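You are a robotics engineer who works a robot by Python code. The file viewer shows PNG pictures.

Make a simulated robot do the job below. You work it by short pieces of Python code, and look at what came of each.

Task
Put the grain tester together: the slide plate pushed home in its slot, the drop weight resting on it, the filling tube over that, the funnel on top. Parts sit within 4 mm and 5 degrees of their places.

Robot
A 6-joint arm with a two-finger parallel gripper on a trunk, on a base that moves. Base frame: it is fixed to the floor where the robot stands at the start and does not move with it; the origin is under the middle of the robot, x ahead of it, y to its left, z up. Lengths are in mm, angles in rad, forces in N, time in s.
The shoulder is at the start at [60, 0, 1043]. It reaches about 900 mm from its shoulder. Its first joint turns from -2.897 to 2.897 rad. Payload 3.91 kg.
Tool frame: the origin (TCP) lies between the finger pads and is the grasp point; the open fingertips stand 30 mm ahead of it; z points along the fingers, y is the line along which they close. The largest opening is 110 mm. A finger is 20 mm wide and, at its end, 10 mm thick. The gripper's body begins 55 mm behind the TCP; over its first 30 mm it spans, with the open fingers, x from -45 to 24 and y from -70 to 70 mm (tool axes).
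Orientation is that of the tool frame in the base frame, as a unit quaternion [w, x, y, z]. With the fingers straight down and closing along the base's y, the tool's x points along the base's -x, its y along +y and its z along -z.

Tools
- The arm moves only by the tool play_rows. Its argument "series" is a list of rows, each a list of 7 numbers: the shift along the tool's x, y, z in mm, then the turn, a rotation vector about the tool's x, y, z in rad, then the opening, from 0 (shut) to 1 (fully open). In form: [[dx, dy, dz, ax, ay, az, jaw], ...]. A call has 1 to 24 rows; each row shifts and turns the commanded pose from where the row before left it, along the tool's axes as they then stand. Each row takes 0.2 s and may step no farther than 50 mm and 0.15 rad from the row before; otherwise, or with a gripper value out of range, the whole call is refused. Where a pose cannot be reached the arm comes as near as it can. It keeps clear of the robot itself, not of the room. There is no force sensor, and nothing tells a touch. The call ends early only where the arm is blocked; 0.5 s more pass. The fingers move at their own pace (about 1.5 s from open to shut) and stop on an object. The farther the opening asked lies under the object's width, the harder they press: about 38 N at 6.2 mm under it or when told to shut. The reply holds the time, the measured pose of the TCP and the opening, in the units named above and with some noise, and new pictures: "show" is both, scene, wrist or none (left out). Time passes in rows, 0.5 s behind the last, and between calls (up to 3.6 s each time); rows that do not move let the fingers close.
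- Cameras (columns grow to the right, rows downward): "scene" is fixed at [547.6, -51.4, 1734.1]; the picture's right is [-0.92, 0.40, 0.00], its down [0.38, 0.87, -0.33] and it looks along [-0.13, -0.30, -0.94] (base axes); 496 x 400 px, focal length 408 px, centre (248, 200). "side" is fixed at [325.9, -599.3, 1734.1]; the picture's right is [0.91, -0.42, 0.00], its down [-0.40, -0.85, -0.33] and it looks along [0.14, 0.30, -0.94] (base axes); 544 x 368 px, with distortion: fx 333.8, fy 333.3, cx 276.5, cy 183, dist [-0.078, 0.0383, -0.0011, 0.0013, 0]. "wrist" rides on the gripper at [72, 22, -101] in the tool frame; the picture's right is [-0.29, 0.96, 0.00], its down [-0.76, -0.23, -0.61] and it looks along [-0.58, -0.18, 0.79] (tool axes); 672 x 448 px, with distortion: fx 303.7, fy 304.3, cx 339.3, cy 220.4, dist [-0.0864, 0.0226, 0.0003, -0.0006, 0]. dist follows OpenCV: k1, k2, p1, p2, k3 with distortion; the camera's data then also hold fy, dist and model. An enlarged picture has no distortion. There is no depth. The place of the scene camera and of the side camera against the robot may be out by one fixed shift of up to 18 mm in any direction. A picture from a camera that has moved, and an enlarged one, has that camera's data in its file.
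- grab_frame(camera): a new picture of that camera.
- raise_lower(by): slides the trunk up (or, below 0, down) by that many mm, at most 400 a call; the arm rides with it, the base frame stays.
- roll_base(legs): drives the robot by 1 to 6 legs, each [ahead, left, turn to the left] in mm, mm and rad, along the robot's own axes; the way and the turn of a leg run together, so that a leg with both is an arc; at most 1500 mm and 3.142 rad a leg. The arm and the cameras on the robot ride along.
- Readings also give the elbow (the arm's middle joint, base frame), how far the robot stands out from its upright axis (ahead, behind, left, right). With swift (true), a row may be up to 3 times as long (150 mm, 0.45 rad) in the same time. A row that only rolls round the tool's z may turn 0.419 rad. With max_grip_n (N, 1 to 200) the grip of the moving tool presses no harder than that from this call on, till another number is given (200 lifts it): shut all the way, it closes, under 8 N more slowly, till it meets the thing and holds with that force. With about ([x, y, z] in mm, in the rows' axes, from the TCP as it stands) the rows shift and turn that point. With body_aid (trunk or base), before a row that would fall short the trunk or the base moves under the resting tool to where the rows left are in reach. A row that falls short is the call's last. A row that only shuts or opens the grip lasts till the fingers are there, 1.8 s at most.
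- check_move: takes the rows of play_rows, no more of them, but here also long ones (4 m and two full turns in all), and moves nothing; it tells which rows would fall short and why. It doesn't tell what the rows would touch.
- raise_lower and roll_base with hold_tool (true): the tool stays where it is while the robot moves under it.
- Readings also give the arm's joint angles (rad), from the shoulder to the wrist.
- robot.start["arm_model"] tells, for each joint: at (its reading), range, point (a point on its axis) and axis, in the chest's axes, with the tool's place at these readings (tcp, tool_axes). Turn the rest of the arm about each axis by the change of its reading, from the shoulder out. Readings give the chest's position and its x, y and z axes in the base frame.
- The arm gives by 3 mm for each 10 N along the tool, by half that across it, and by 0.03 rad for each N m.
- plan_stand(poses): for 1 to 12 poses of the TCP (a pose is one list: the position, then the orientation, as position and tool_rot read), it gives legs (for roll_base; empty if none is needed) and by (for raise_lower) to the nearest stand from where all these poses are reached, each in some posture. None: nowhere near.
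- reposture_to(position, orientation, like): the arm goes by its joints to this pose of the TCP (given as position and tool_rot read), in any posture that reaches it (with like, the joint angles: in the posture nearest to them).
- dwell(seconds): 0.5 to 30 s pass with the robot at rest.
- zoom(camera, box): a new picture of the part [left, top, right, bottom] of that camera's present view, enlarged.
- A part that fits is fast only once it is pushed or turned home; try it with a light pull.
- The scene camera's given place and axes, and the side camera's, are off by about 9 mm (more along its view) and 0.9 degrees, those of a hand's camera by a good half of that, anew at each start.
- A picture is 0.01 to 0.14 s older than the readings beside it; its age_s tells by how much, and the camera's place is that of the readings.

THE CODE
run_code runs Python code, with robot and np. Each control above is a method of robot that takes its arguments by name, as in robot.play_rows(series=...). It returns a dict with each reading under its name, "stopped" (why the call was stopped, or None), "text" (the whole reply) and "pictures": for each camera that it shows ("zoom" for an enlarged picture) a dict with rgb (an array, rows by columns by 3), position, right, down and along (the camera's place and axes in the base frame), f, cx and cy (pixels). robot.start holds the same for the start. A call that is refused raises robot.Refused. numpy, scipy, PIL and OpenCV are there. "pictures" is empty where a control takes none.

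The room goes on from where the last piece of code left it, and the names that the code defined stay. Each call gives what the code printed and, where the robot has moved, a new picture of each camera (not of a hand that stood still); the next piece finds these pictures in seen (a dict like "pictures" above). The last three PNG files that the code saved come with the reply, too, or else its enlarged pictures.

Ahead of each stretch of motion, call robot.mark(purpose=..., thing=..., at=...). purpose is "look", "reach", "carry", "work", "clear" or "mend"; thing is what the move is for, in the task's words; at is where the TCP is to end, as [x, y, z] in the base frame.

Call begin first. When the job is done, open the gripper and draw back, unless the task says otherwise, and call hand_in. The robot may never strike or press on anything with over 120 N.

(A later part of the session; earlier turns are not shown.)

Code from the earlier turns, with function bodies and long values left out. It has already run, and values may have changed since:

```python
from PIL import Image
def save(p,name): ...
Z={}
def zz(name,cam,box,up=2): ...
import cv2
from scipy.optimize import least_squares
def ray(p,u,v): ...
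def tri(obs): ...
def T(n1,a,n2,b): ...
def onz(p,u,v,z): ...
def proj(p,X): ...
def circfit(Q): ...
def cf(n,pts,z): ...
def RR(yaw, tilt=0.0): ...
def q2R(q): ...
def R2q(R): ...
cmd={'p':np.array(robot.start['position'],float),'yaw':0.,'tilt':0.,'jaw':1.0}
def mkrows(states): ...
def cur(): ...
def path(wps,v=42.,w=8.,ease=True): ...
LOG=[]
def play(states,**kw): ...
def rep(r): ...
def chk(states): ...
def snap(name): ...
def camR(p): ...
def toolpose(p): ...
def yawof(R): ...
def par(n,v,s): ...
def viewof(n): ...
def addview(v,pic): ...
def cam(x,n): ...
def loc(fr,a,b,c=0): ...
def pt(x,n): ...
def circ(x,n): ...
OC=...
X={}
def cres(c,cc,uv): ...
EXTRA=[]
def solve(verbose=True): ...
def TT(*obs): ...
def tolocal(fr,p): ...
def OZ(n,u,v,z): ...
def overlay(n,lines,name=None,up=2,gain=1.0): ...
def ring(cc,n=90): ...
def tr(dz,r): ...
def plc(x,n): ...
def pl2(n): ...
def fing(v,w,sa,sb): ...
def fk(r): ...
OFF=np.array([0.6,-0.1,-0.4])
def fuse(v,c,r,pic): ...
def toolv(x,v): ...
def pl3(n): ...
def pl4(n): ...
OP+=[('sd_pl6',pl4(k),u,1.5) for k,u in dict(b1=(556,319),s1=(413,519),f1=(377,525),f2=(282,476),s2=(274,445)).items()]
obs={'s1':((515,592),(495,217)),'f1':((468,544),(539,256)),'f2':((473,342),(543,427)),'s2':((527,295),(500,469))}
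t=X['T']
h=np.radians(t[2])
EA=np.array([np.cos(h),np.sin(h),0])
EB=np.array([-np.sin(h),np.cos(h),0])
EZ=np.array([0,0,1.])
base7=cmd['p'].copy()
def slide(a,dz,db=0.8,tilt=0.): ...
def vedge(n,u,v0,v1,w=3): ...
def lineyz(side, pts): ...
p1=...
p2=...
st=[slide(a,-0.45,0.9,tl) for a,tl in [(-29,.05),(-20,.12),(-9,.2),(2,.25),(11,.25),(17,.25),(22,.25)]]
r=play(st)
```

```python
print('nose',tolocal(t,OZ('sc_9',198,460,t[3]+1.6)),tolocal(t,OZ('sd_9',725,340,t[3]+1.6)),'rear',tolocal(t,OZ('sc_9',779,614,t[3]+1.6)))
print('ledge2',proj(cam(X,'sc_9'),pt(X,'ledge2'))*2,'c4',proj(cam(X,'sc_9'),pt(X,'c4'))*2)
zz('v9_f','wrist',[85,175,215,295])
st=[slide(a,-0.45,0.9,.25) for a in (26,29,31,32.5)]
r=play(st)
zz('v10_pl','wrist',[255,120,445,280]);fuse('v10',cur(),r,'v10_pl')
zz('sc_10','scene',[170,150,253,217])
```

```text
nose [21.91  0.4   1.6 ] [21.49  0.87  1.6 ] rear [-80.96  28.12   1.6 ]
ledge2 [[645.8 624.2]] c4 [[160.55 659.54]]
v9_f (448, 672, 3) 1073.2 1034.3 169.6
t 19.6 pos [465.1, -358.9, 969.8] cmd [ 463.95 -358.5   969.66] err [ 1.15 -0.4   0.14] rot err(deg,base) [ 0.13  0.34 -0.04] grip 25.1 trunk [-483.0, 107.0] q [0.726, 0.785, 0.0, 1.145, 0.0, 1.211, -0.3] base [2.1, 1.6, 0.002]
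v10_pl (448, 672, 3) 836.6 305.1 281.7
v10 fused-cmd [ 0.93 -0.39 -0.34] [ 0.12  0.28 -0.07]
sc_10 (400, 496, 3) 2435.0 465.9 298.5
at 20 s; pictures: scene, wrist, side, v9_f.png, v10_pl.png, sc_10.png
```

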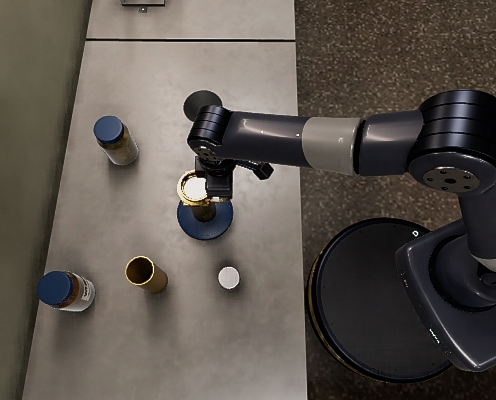

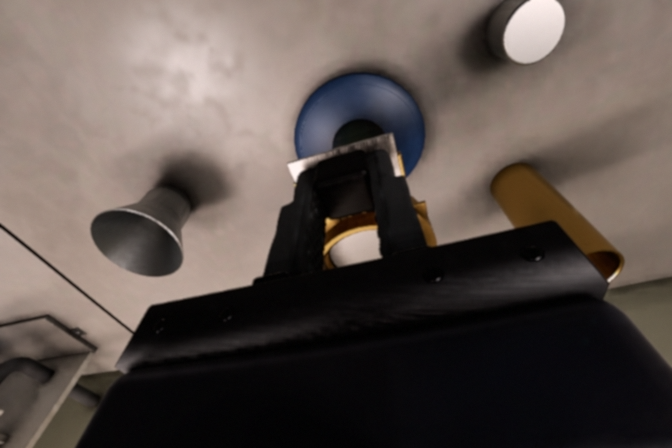

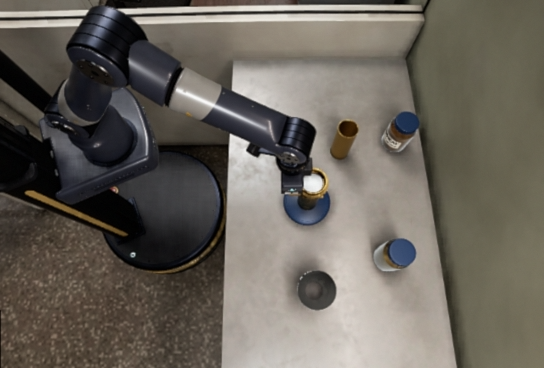

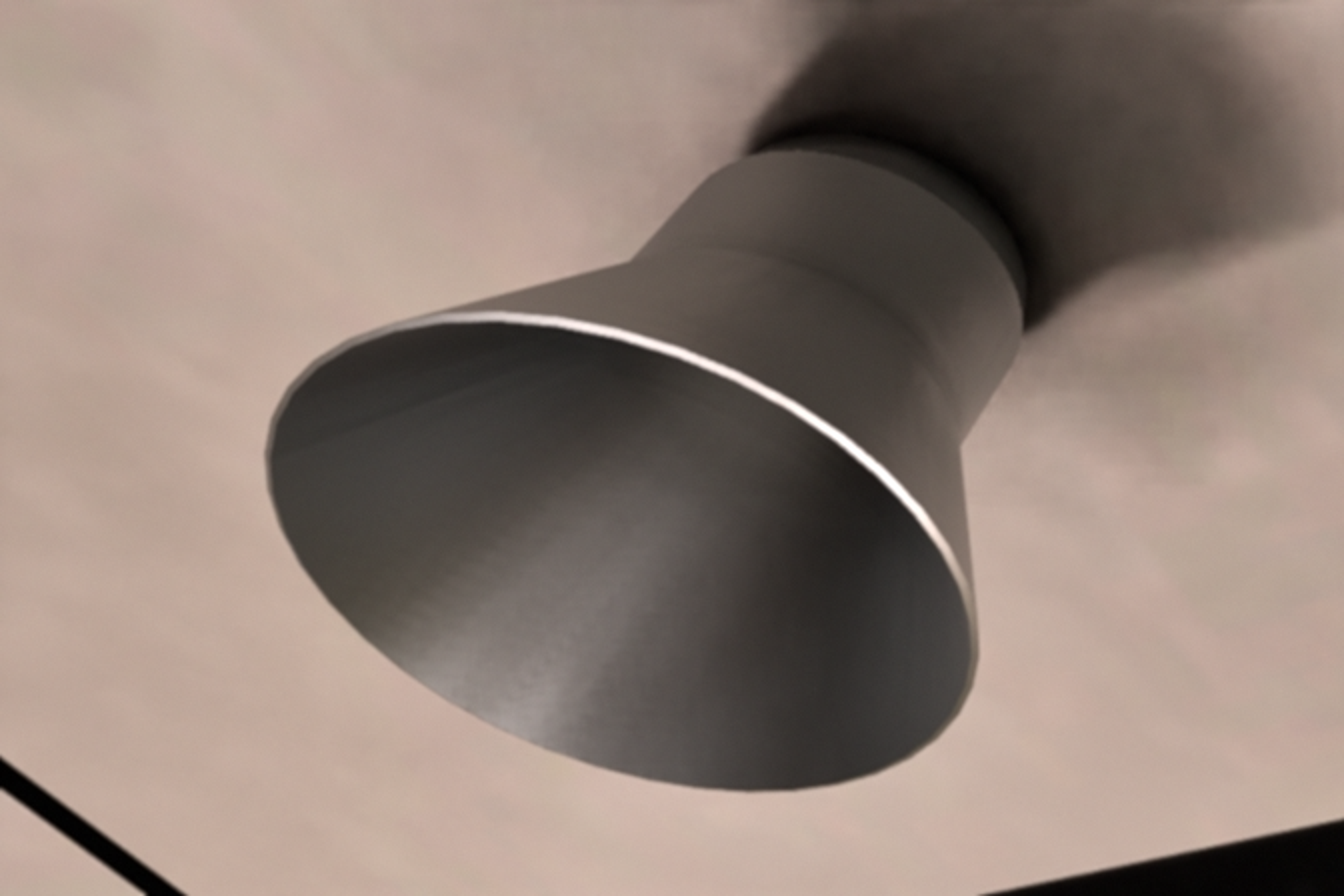

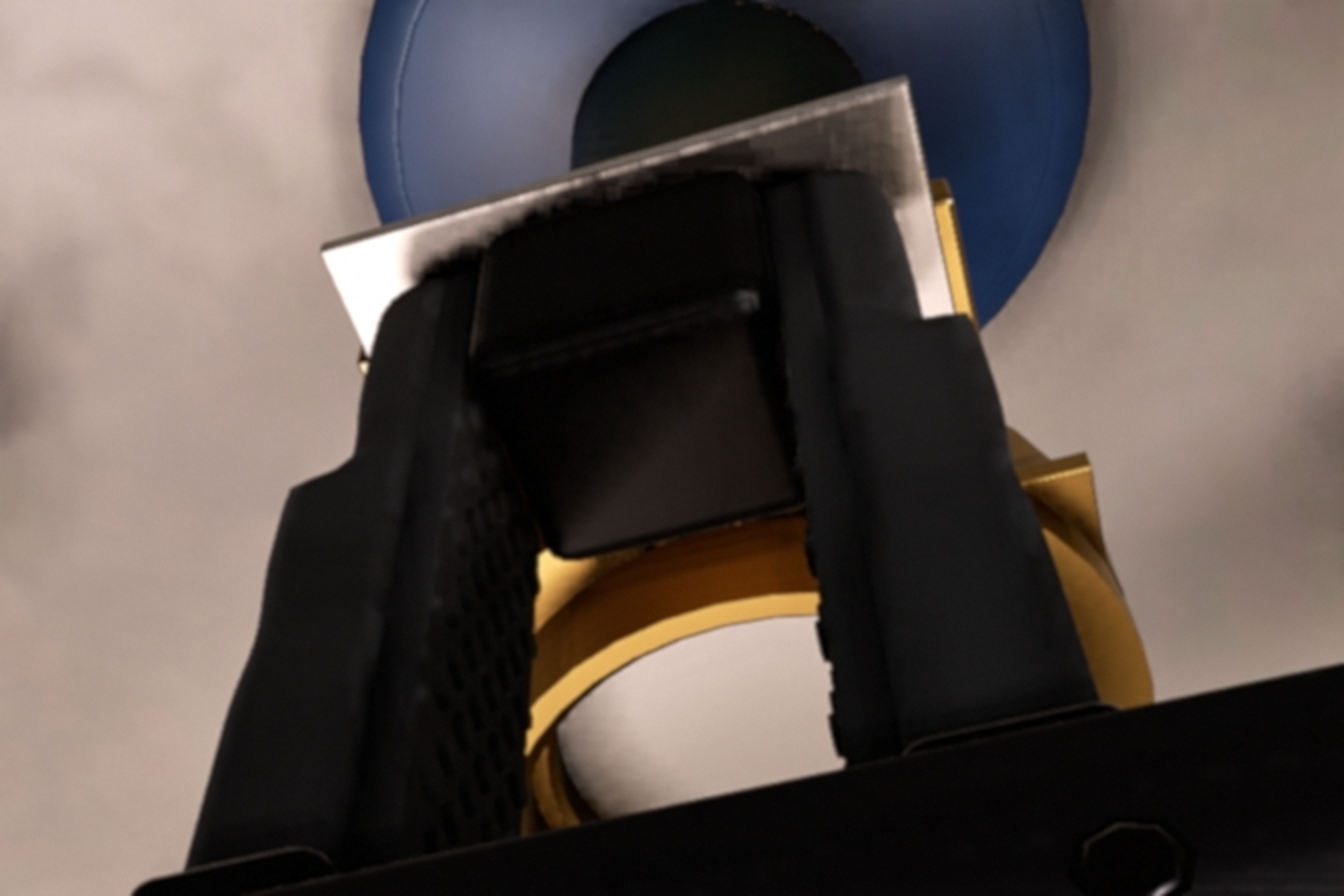

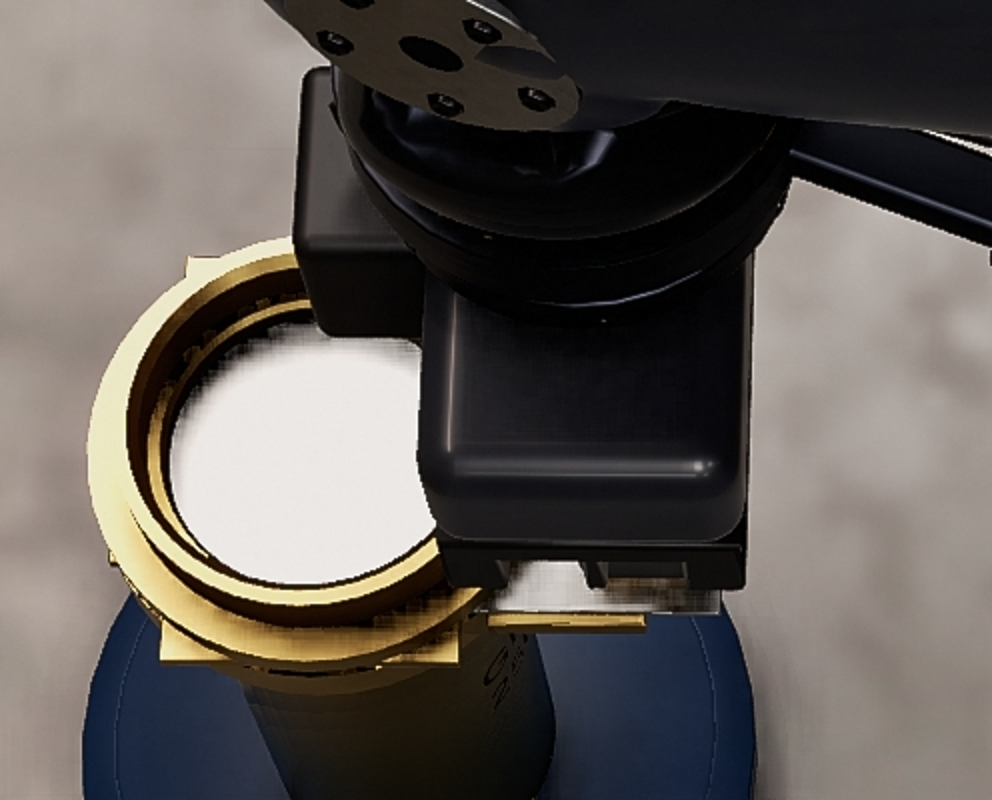

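```python
def uedge(n,v,u0,u1,w=2,ch=None):
    g=Z[n]['rgb'].astype(float);g=g.mean(2) if ch is None else g[:,:,ch]
    col=g[int(v/2)-w:int(v/2)+w+1].mean(0);a,b=int(u0/2),int(u1/2)
    d=np.abs(np.diff(col[a:b+1]));i=d.argmax();lo,hi=max(0,i-1),min(len(d),i+2)
    return 2*(a+1+(d[lo:hi]*np.arange(lo,hi)).sum()/d[lo:hi].sum())
print('rear10',tolocal(t,OZ('sc_10',720.5,613,t[3]+1.6)))
r=play([slide(a,-0.45,0.9,.25) for a in (34,35)])
zz('v11_pl','wrist',[255,120,445,280]);fuse('v11',cur(),r,'v11_pl')
zz('sc_11','scene',[170,150,253,217])
for n in('sc_9','sc_10','sc_11'): print(n,'ledge',uedge(n,624,636,656,1,0),'disc',uedge(n,450,78,98,2,2),'cheek',uedge(n,650,150,170,1,0))
Image.fromarray(np.vstack([cv2.resize(Z[n]['rgb'][280:330,280:410],None,fx=8,fy=6,interpolation=cv2.INTER_CUBIC) for n in('sc_9','sc_10','sc_11')])).save('cmp.png')
```

```text
rear10 [-70.78  28.03   1.6 ]
t 20.2 pos [465.1, -359.2, 969.7] cmd [ 466.23 -359.53  969.66] err [-1.13  0.33  0.04] rot err(deg,base) [0.13 0.34 0.1 ] grip 25.1 trunk [-483.0, 107.0] q [0.726, 0.787, 0.0, 1.141, 0.0, 1.213, -0.302] base [2.0, 1.6, 0.002]
v11_pl (448, 672, 3) 836.6 305.1 281.7
v11 fused-cmd [-0.48  0.08 -0.31] [0.13 0.26 0.05]
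sc_11 (400, 496, 3) 2435.0 465.9 298.5
sc_9 ledge 643.778801843318 disc 87.42792792792793 cheek 159.91290824261276
sc_10 ledge 643.7098901098901 disc 87.34128878281624 cheek 159.92012779552715
sc_11 ledge 643.2533936651583 disc 86.57268722466961 cheek 159.89102564102564
at 20 s; pictures: scene, wrist, side, v11_pl.png, sc_11.png, cmp.png
```

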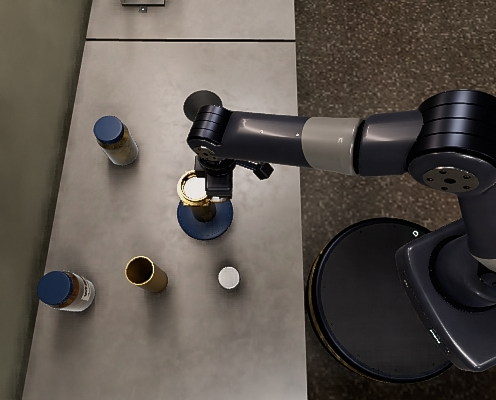

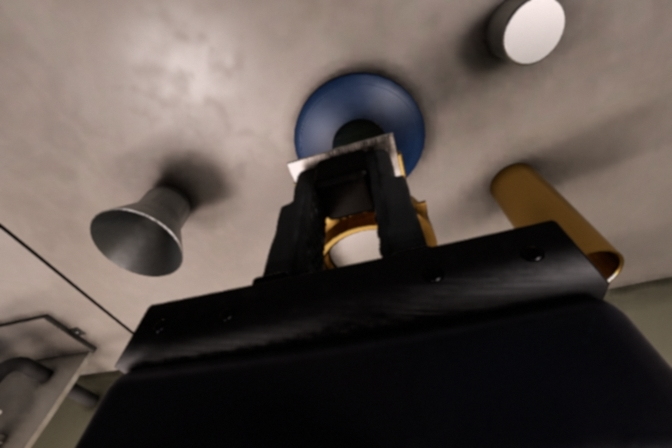

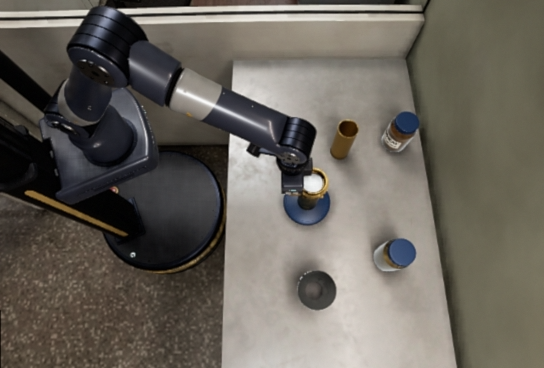

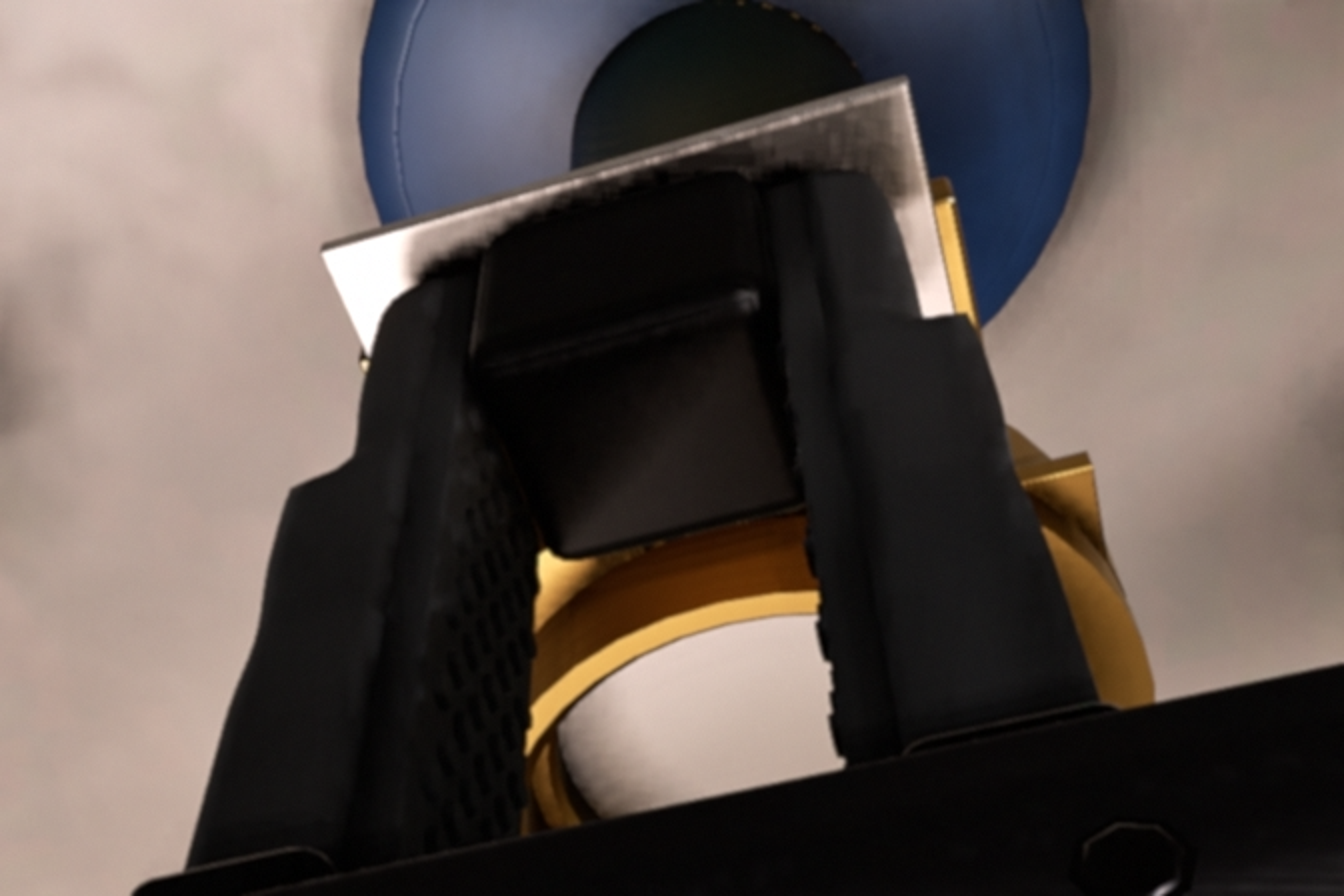

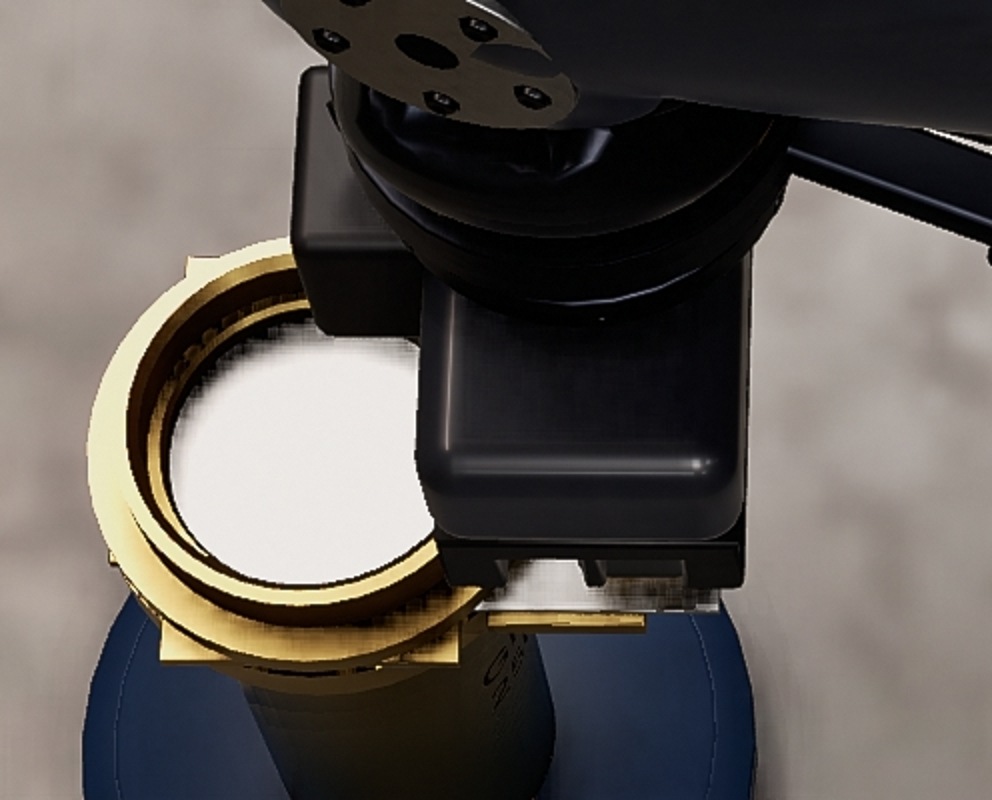

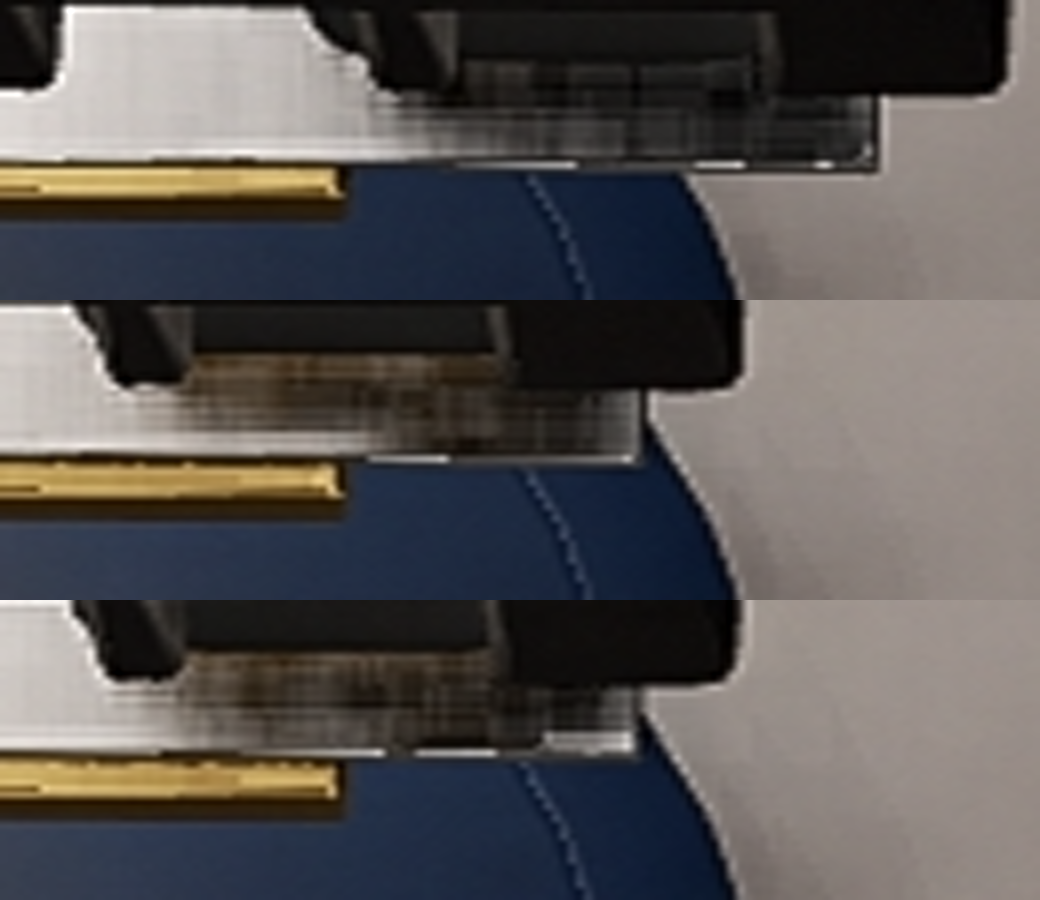

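```python
par('TZ',[759.3],5);par('Wr',[25],3)
Wb=lambda x:np.r_[x['W'][:2],x['TZ'][0]+1.0,x['Wr'][0]]
EXTRA.append(lambda x:(x['PL'][3]-1.6-x['TZ'][0])/0.2)
OC+=[('v7_w','W',[(423,590),(480,435),(600,325),(770,269),(900,330),(932,420),(800,655),(600,738)],4),
('v7_w',Wb,[(273,470),(330,305),(420,218),(580,163)],5),('v3_w',Wb,[(298,530),(340,412),(450,318),(620,262)],5),
('v7_f','F',[(252,540),(320,423),(510,378),(700,413),(880,505),(975,630),(330,688)],3),
('v9_f','F',[(265,460),(330,352),(490,311),(700,356),(890,472),(979,650),(900,762),(760,791),(550,750),(350,623)],3)]
OP+=[('v10_pl','ledge2',(951,196),3),('v10_pl','c2',(1091,467),3),('v9_pl','c2',(1100,544),3),('v9_pl','ledge2',(968,292),4)]
OC+=[('v10_pl','col_o',[(800,592),(660,621),(560,690)],3),('v10_pl','col_i',[(800,615),(660,647),(570,710)],3),('v9_pl','col_o',[(810,671),(680,695),(560,780)],3),('v9_pl','disc',[(790,549),(660,578),(550,645)],3)]
# plate in the hand at v7, as held since v6
def held(v,k): 
    def f(x):
        p6,R6=toolv(x,'v6');p,R=toolv(x,v);return p+R@(R6.T@(pl4(k)(x)-p6))
    return f
for k,(a,b) in obs.items(): OP+=[('sc_7',held('v7',k),a,2),('sd_7',held('v7',k),b,2)]
solve()
```

```text
v1_top col_o [-1.84  5.58  0.52 -0.9  -1.14  0.48  2.01]
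  v2_top2 disc [-0.34  0.66  0.63 -1.06  0.75  9.64 -2.7 ]
  v1_tube U [-1.36  1.99  5.45  2.18]
  v10_pl col_o [-1.55 -2.26  6.2 ]
  v9_pl col_o [-0.82 -5.44  0.48]
cost 54.13834350822545 450
scene [-10.4   -4.99   0.32  -0.19  -0.24  -0.27] +- [2.02 1.58 1.16 0.1  0.12 0.08]
side [ -5.7    1.82 -11.21   0.13   0.19  -0.05] +- [1.5  1.17 1.93 0.08 0.11 0.07]
wrist [ 4.09 -1.22 -6.81  0.44 -0.27  0.35] +- [0.36 0.29 0.8  0.07 0.09 0.08]
fing [ 9.62 55.97 30.18] +- [0.14 0.16 0.69]
T [ 515.71 -382.21  -24.34  933.84] +- [0.28 0.29 0.1  0.87]
Tg [57.67 29.63 25.89 37.85  2.88 33.88 31.23 21.03 39.76  8.83] +- [0.14 0.11 0.08 0.1  0.25 0.12 0.11 0.26 0.14 0.32]
PL [ 598.13  -43.06 -151.13  761.03] +- [0.33 0.31 0.11 0.84]
PLg [102.44  27.81   8.8    8.84] +- [0.19 0.07 0.14 0.11]
W [ 524.32 -205.6   799.04   24.07] +- [0.27 0.27 0.96 0.09]
U [ 685.71 -273.97  908.95   28.89] +- [0.41 0.32 0.98 0.1 ]
F [ 419.5  -617.77  844.06   49.77] +- [0.55 0.8  1.09 0.15]
p_w0 [ 0.16  0.14 -0.14 -0.   -0.   -0.  ] +- [0.4  0.4  0.42 0.05 0.05 0.05]
p_v1 [ 0.2   0.19 -0.2  -0.01 -0.02 -0.01] +- [0.25 0.26 0.3  0.05 0.05 0.05]
p_v2 [ 0.32  0.04 -0.05  0.01 -0.02 -0.03] +- [0.28 0.28 0.29 0.05 0.05 0.05]
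p_v3 [-0.41 -0.08 -0.04  0.    0.01  0.01] +- [0.31 0.3  0.33 0.05 0.05 0.05]
p_v4 [-0.11  0.09 -0.03  0.   -0.   -0.  ] +- [0.38 0.38 0.32 0.05 0.05 0.05]
PL2 [ 586.01   27.17 -146.46] +- [0.53 0.46 0.15]
p_v5 [ 0.17  0.34  0.08  0.    0.01 -0.  ] +- [0.32 0.33 0.31 0.05 0.05 0.05]
PL3 [ 584.71   33.98 -146.53] +- [0.38 0.38 0.14]
p_v6 [-0.06  0.02 -0.05  0.01 -0.01  0.01] +- [0.32 0.32 0.34 0.05 0.05 0.05]
PL4 [ 585.02   34.22 -146.74] +- [0.37 0.35 0.16]
p_v7 [ 0.29 -0.3   0.26 -0.01 -0.    0.04] +- [0.28 0.3  0.3  0.04 0.05 0.05]
p_v8 [-0. -0. -0. -0. -0.  0.] +- [0.42 0.42 0.42 0.05 0.05 0.05]
p_v9 [-0.19 -0.18  0.26  0.    0.01 -0.03] +- [0.28 0.27 0.33 0.05 0.05 0.05]
p_v10 [-0.38 -0.26 -0.07  0.01  0.   -0.01] +- [0.32 0.27 0.36 0.05 0.05 0.05]
p_v11 [ 0. -0.  0.  0.  0.  0.] +- [0.42 0.42 0.42 0.05 0.05 0.05]
TZ [759.43] +- [0.86]
Wr [25.17] +- [0.3]
at 20 s; pictures: none, as the robot has not moved
```

```python
t=X['T'];W=X['W']
s0=slide(32.6,-0.3,0.9,.2);s0[5]=0.0
s1=s0.copy();s1[5]=0.42
robot.mark(purpose='clear',thing='slide plate',at=[float(s1[0]),float(s1[1]),1003.])
play([s0,s1,np.r_[s1[:2],s1[2]+12,t[2],0.1,0.5]])
robot.mark(purpose='reach',thing='drop weight',at=[float(W[0]),float(W[1]),813.])
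st=path([[s1[0]+1,s1[1]+3,1003,t[2],0,0.56],[490,-290,1003,t[2],0,0.68],[521,-215,925,t[2],0,0.72],[W[0]-OFF[0],W[1]-OFF[1],848,t[2],0,0.72]],v=40)
for s in st: print(tolocal(t,s[:3]-[0,0,30]),s[5].round(2))
```

```text
t 21.4 pos [463.8, -358.8, 983.0] cmd [ 464.05 -358.55  981.81] err [-0.25 -0.25  1.19] rot err(deg,base) [0.15 0.07 0.11] grip 55.2 trunk [-483.0, 107.0] q [0.726, 0.768, 0.0, 1.133, 0.002, 1.237, -0.304] base [2.2, 1.6, 0.002]
[-57.     1.94  35.87] 0.54
[-59.31  35.6   39.16] 0.64
[-61.34  71.54  39.16] 0.68
[-62.49 104.84  27.26] 0.7
[-63.12 131.12   2.82] 0.71
[-63.77 150.49 -27.38] 0.72
[-64.8  159.46 -62.13] 0.72
[-65.45 163.73 -97.85] 0.72
[ -65.54  164.3  -115.84] 0.72
at 21 s; pictures: scene, wrist, side
```

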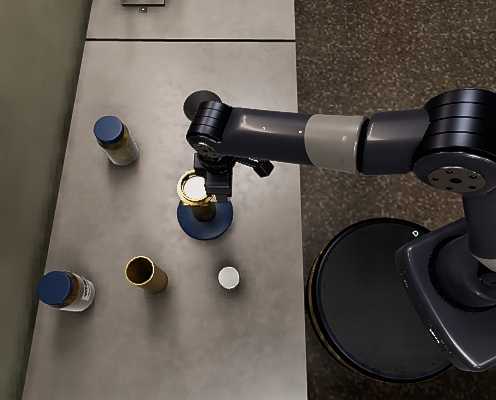

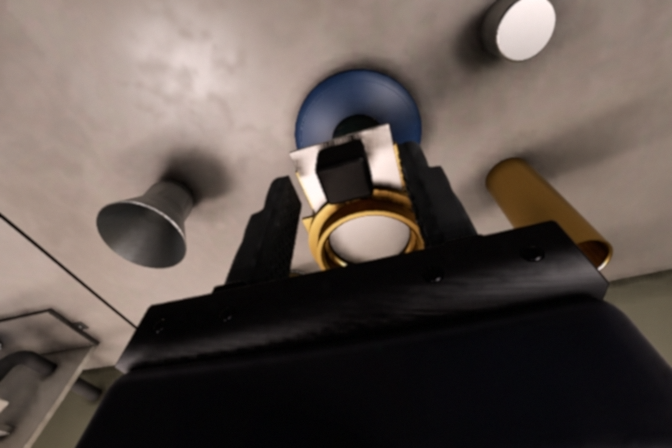

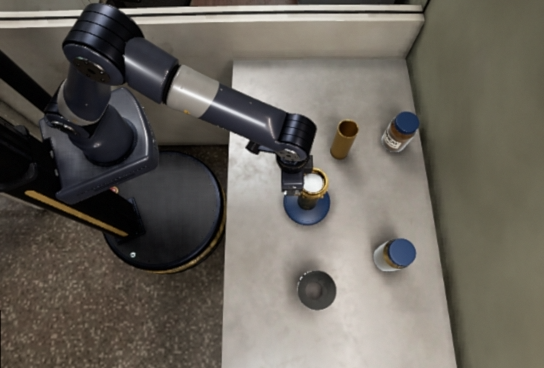

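```python
zz('v12_top','wrist',[275,115,445,280]);fuse('v12',cur(),LOG[-1],'v12_top')
r=play(st)
zz('v13_w','wrist',[265,95,425,245]);fuse('v13',cur(),r,'v13_w')
zz('sc_13','scene',[160,155,243,222])
```

```text
v12_top (448, 672, 3) 810.8 278.7 286.8
v12 fused-cmd [ 0.62 -0.21  0.31] [ 0.05 -0.03  0.09]
t 23.6 pos [523.2, -204.6, 847.8] cmd [ 523.72 -205.5   848.  ] err [-0.52  0.9  -0.2 ] rot err(deg,base) [-0.11  0.02 -0.01] grip 78.5 trunk [-483.0, 107.0] q [0.417, 0.908, 0.0, 1.356, -0.002, 0.878, 0.009] base [2.1, 1.6, 0.002]
v13_w (448, 672, 3) 891.0 318.5 375.3
v13 fused-cmd [ 0.79 -0.25 -0.49] [-0.11  0.06  0.05]
sc_13 (400, 496, 3) 2435.0 525.6 268.7
at 24 s; pictures: scene, wrist, side, v12_top.png, v13_w.png, sc_13.png
```

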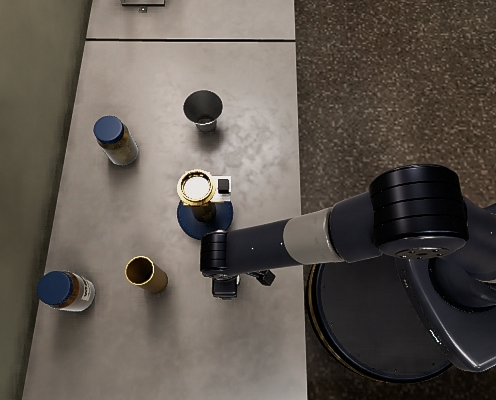

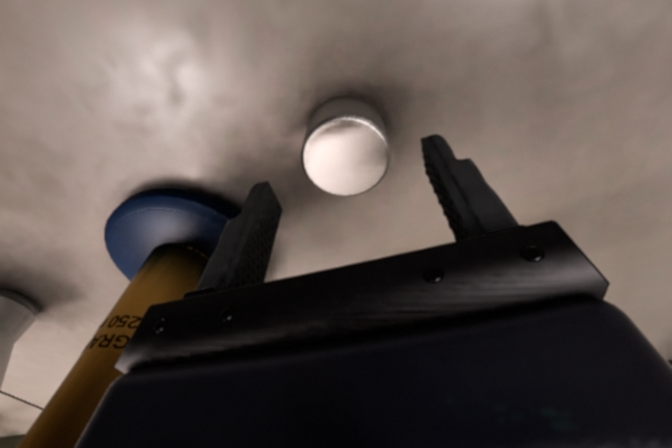

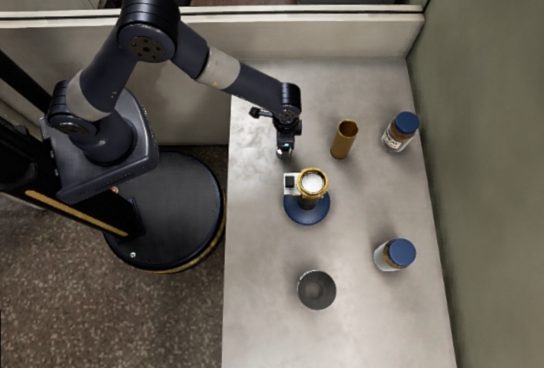

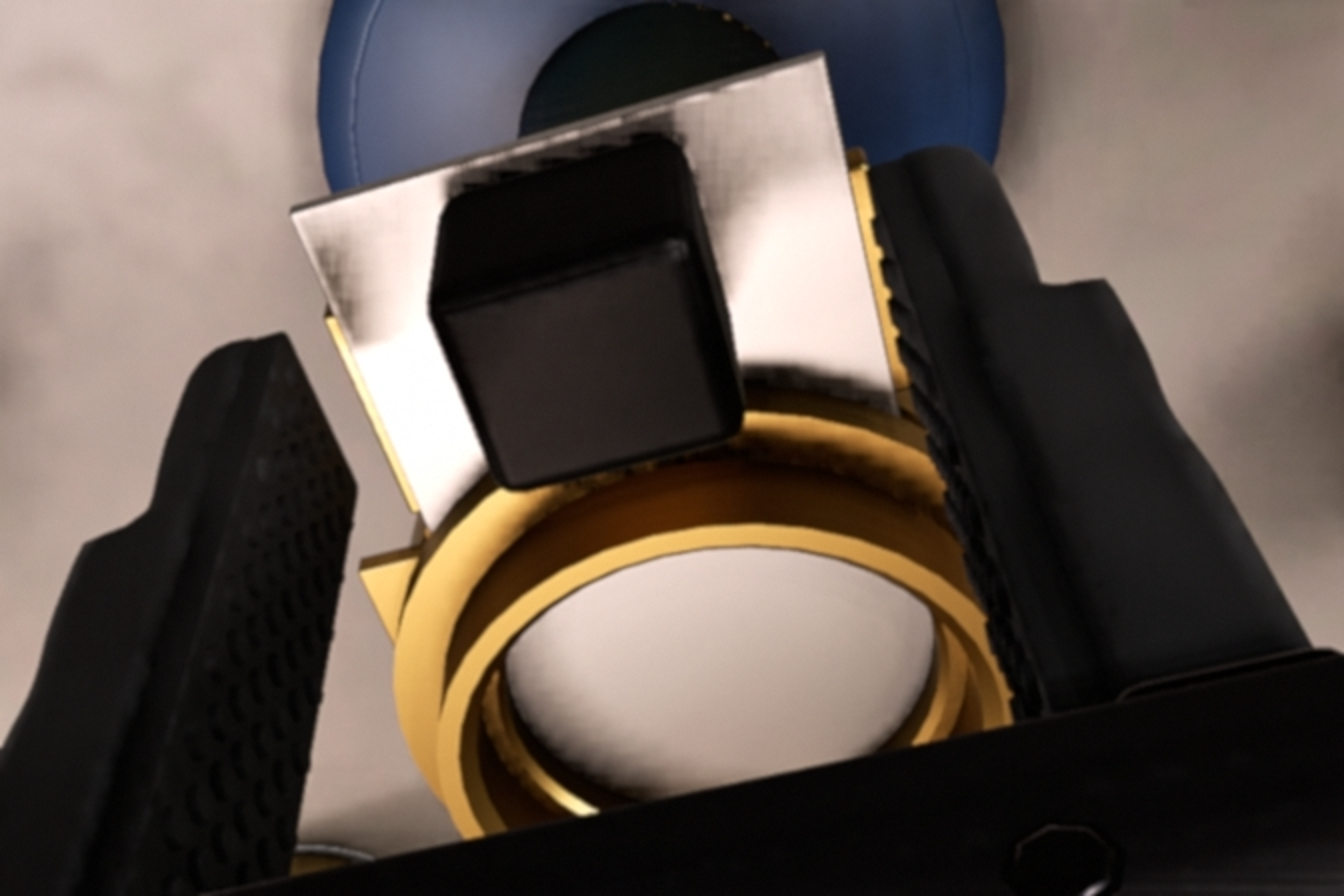

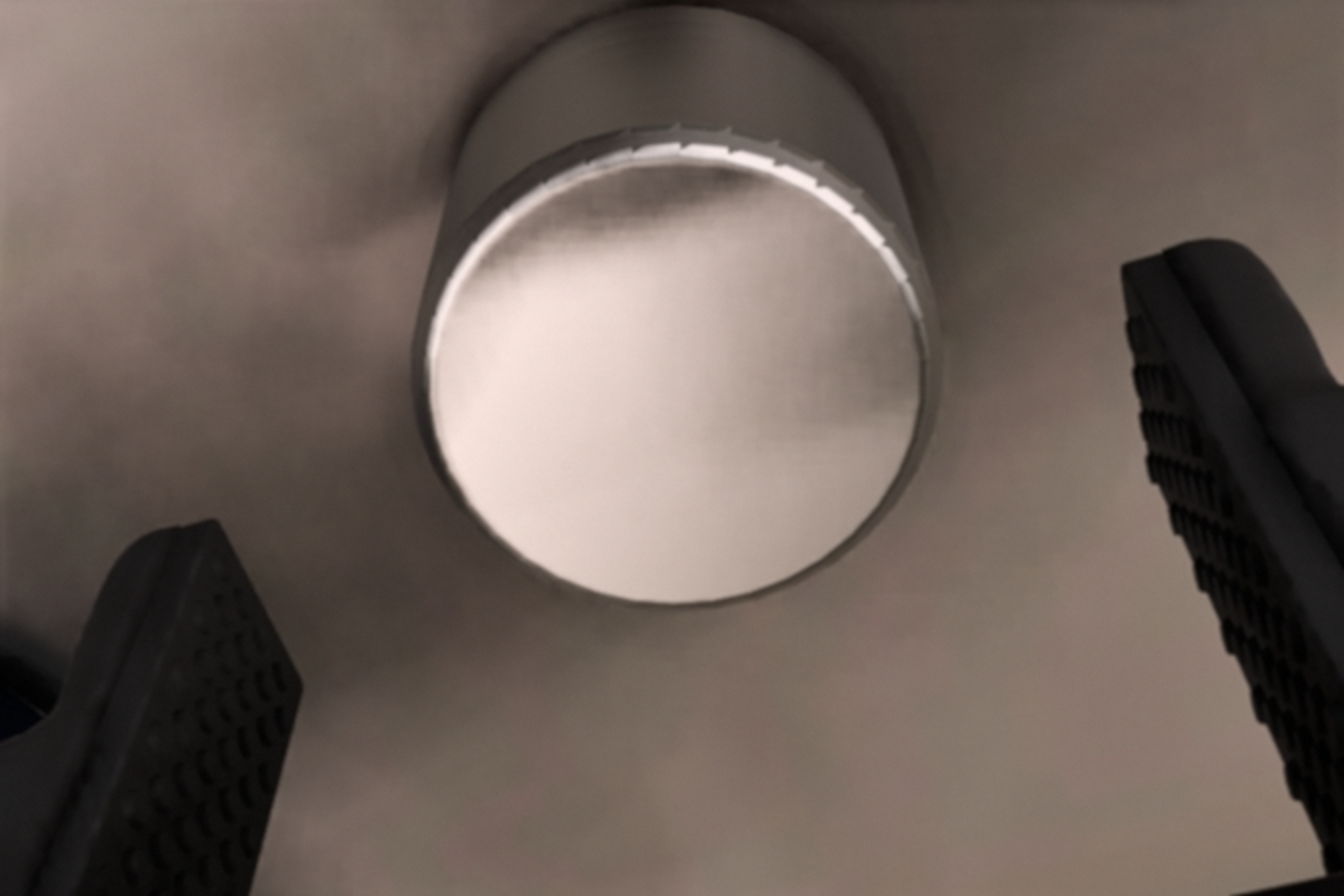

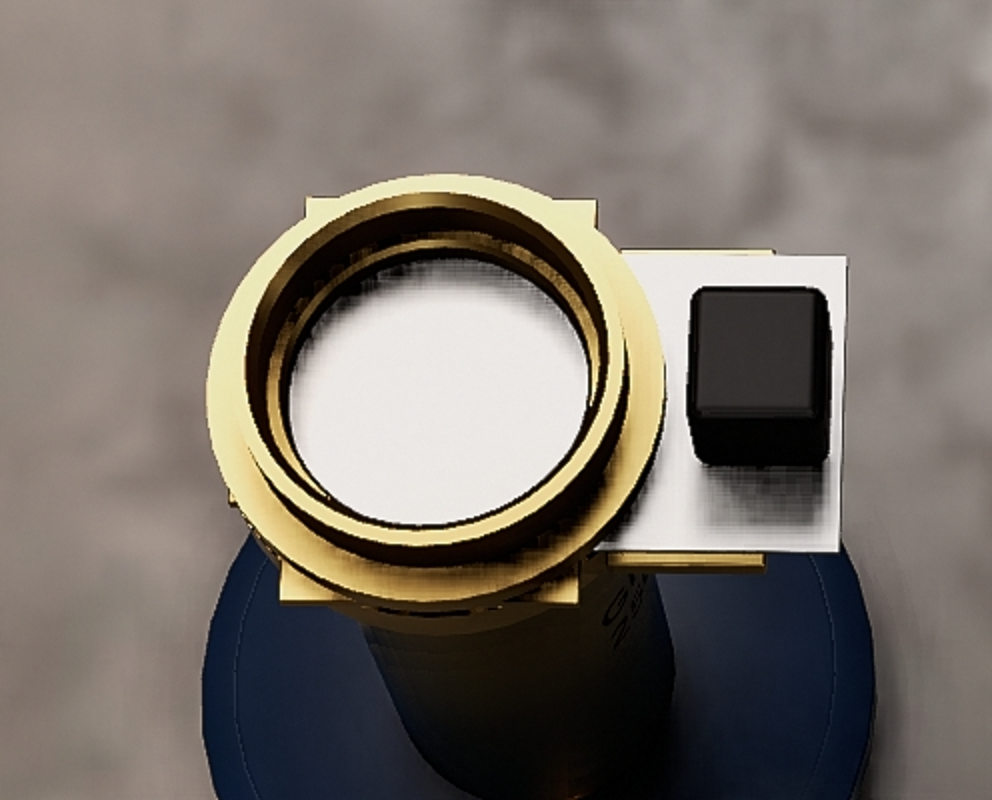

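```python
wp=[(427,370),(470,248),(590,165),(690,143),(850,205),(930,350),(840,548),(670,604),(500,540)]
print('weight now',circfit([OZ('v13_w',u,v,X['W'][2]) for u,v in wp]),X['W'])
par('PH',[-70.6,0,0],5)
def plh(k): return lambda x:loc(np.r_[loc(x['T'],x['PH'][0],x['PH'][1])[:2],x['T'][2]+x['PH'][2],x['T'][3]+1.6],*plc(x,k))
OC+=[('v13_w','W',wp,3),('v12_top','col_o',[(760,523),(600,553),(480,635),(438,740),(900,555)],3),('v12_top','col_i',[(760,546),(600,577),(460,740),(900,583)],3),('v12_top','disc',[(393,680),(430,560),(850,424)],3)]
OP+=[('v12_top','c1',(360,570),2),('v12_top','ledge1',(326,318),3),('v12_top','ledge2',(867,165),3),('v12_top',plh('b1'),(824,57),2),('v12_top',plh('b2'),(291,213),2),('sc_13',plh('b1'),(839,550),1.5),('sc_13',plh('b2'),(847,256),1.5)]
solve(False)
for k in['T','Tg','W','Wr','TZ','PH','wrist','p_v12','p_v13']:print(k,X[k])
tp,tR=toolv(X,'v13');print('weight in tool',tR.T@(X['W'][:3]-tp))
t=X['T'];g=X['Tg']
overlay('v12_top',[(tr(g[9],29.6),(255,0,255)),(tr(g[9],26.4),(255,0,0)),(tr(2.9,26.4),(0,255,0)),(tr(g[7]-3,29.8),(0,255,255))],gain=.6)
overlay('sc_13',[(tr(g[9],29.6),(255,0,255)),(tr(g[9],26.4),(255,0,0)),(tr(2.9,26.4),(0,255,0)),(tr(g[7]-3,29.8),(0,255,255))],gain=.6,up=3)
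```

```text
weight now (array([ 524.21, -205.34]), np.float64(24.04005587143509)) [ 524.32 -205.6   799.04   24.07]
cost 57.975314906152185 500
T [ 515.73 -382.17  -24.35  933.85]
Tg [57.66 29.63 25.89 37.83  2.81 33.9  31.21 21.02 39.79  8.83]
W [ 524.31 -205.54  798.93   24.08]
Wr [25.19]
TZ [759.42]
PH [-70.57  -0.17   0.01]
wrist [ 4.08 -1.23 -6.81  0.01 -0.    0.01]
p_v12 [-0.1  -0.09 -0.01 -0.    0.    0.  ]
p_v13 [ 0.03 -0.13  0.05 -0.   -0.    0.  ]
weight in tool [ 0.34  0.32 48.63]
at 24 s; pictures: v12_top_o.png, sc_13_o.png
```

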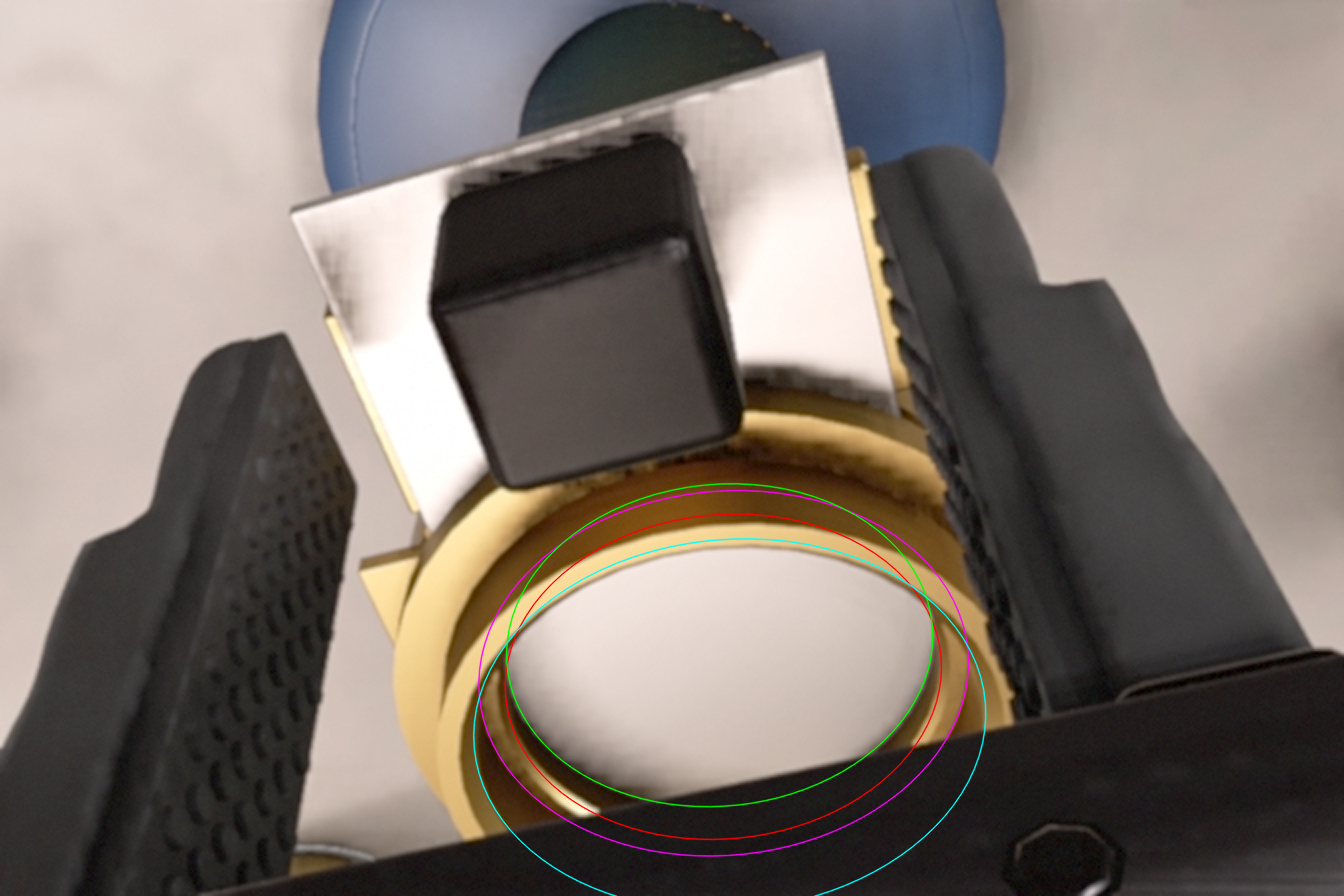

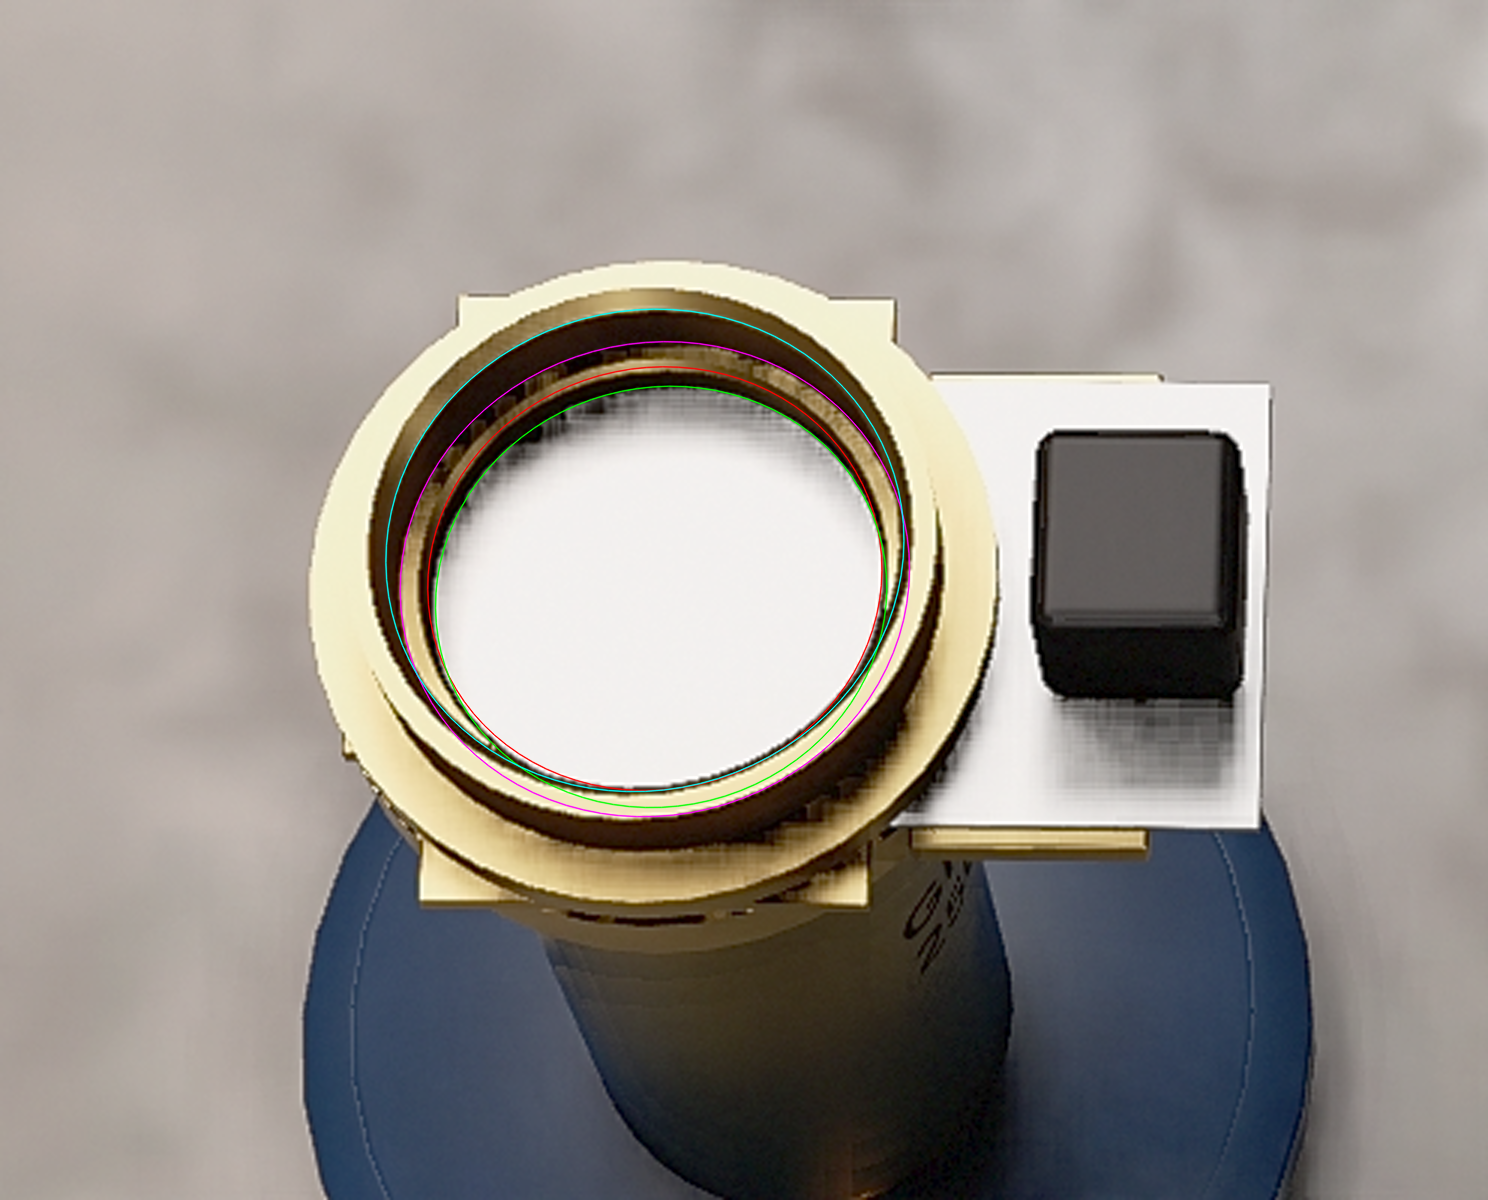

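```python
W=X['W'];gx,gy=W[0]-0.8,W[1]+0.25
robot.mark(purpose='reach',thing='drop weight',at=[float(W[0]),float(W[1]),813.6])
r=play([np.array(s) for s in [[gx,gy,836,t[2],0,.68],[gx,gy,822,t[2],0,.62],[gx,gy,814,t[2],0,.57],[gx,gy,814,t[2],0,0]]])
zz('v14_w','wrist',[265,110,445,270]);fuse('v14',cur(),r,'v14_w')
```

```text
t 25.8 pos [524.5, -205.1, 812.8] cmd [ 523.51 -205.29  814.  ] err [ 0.99  0.19 -1.2 ] rot err(deg,base) [-0.11  0.02 -0.  ] grip 50.3 trunk [-483.0, 107.0] q [0.415, 0.974, 0.0, 1.358, -0.002, 0.81, 0.01] base [2.1, 1.6, 0.002]
v14_w (448, 672, 3) 835.7 291.0 309.9
v14 fused-cmd [ 0.76  0.2  -0.74] [-0.08  0.1   0.05]
at 26 s; pictures: scene, wrist, side, v14_w.png
```

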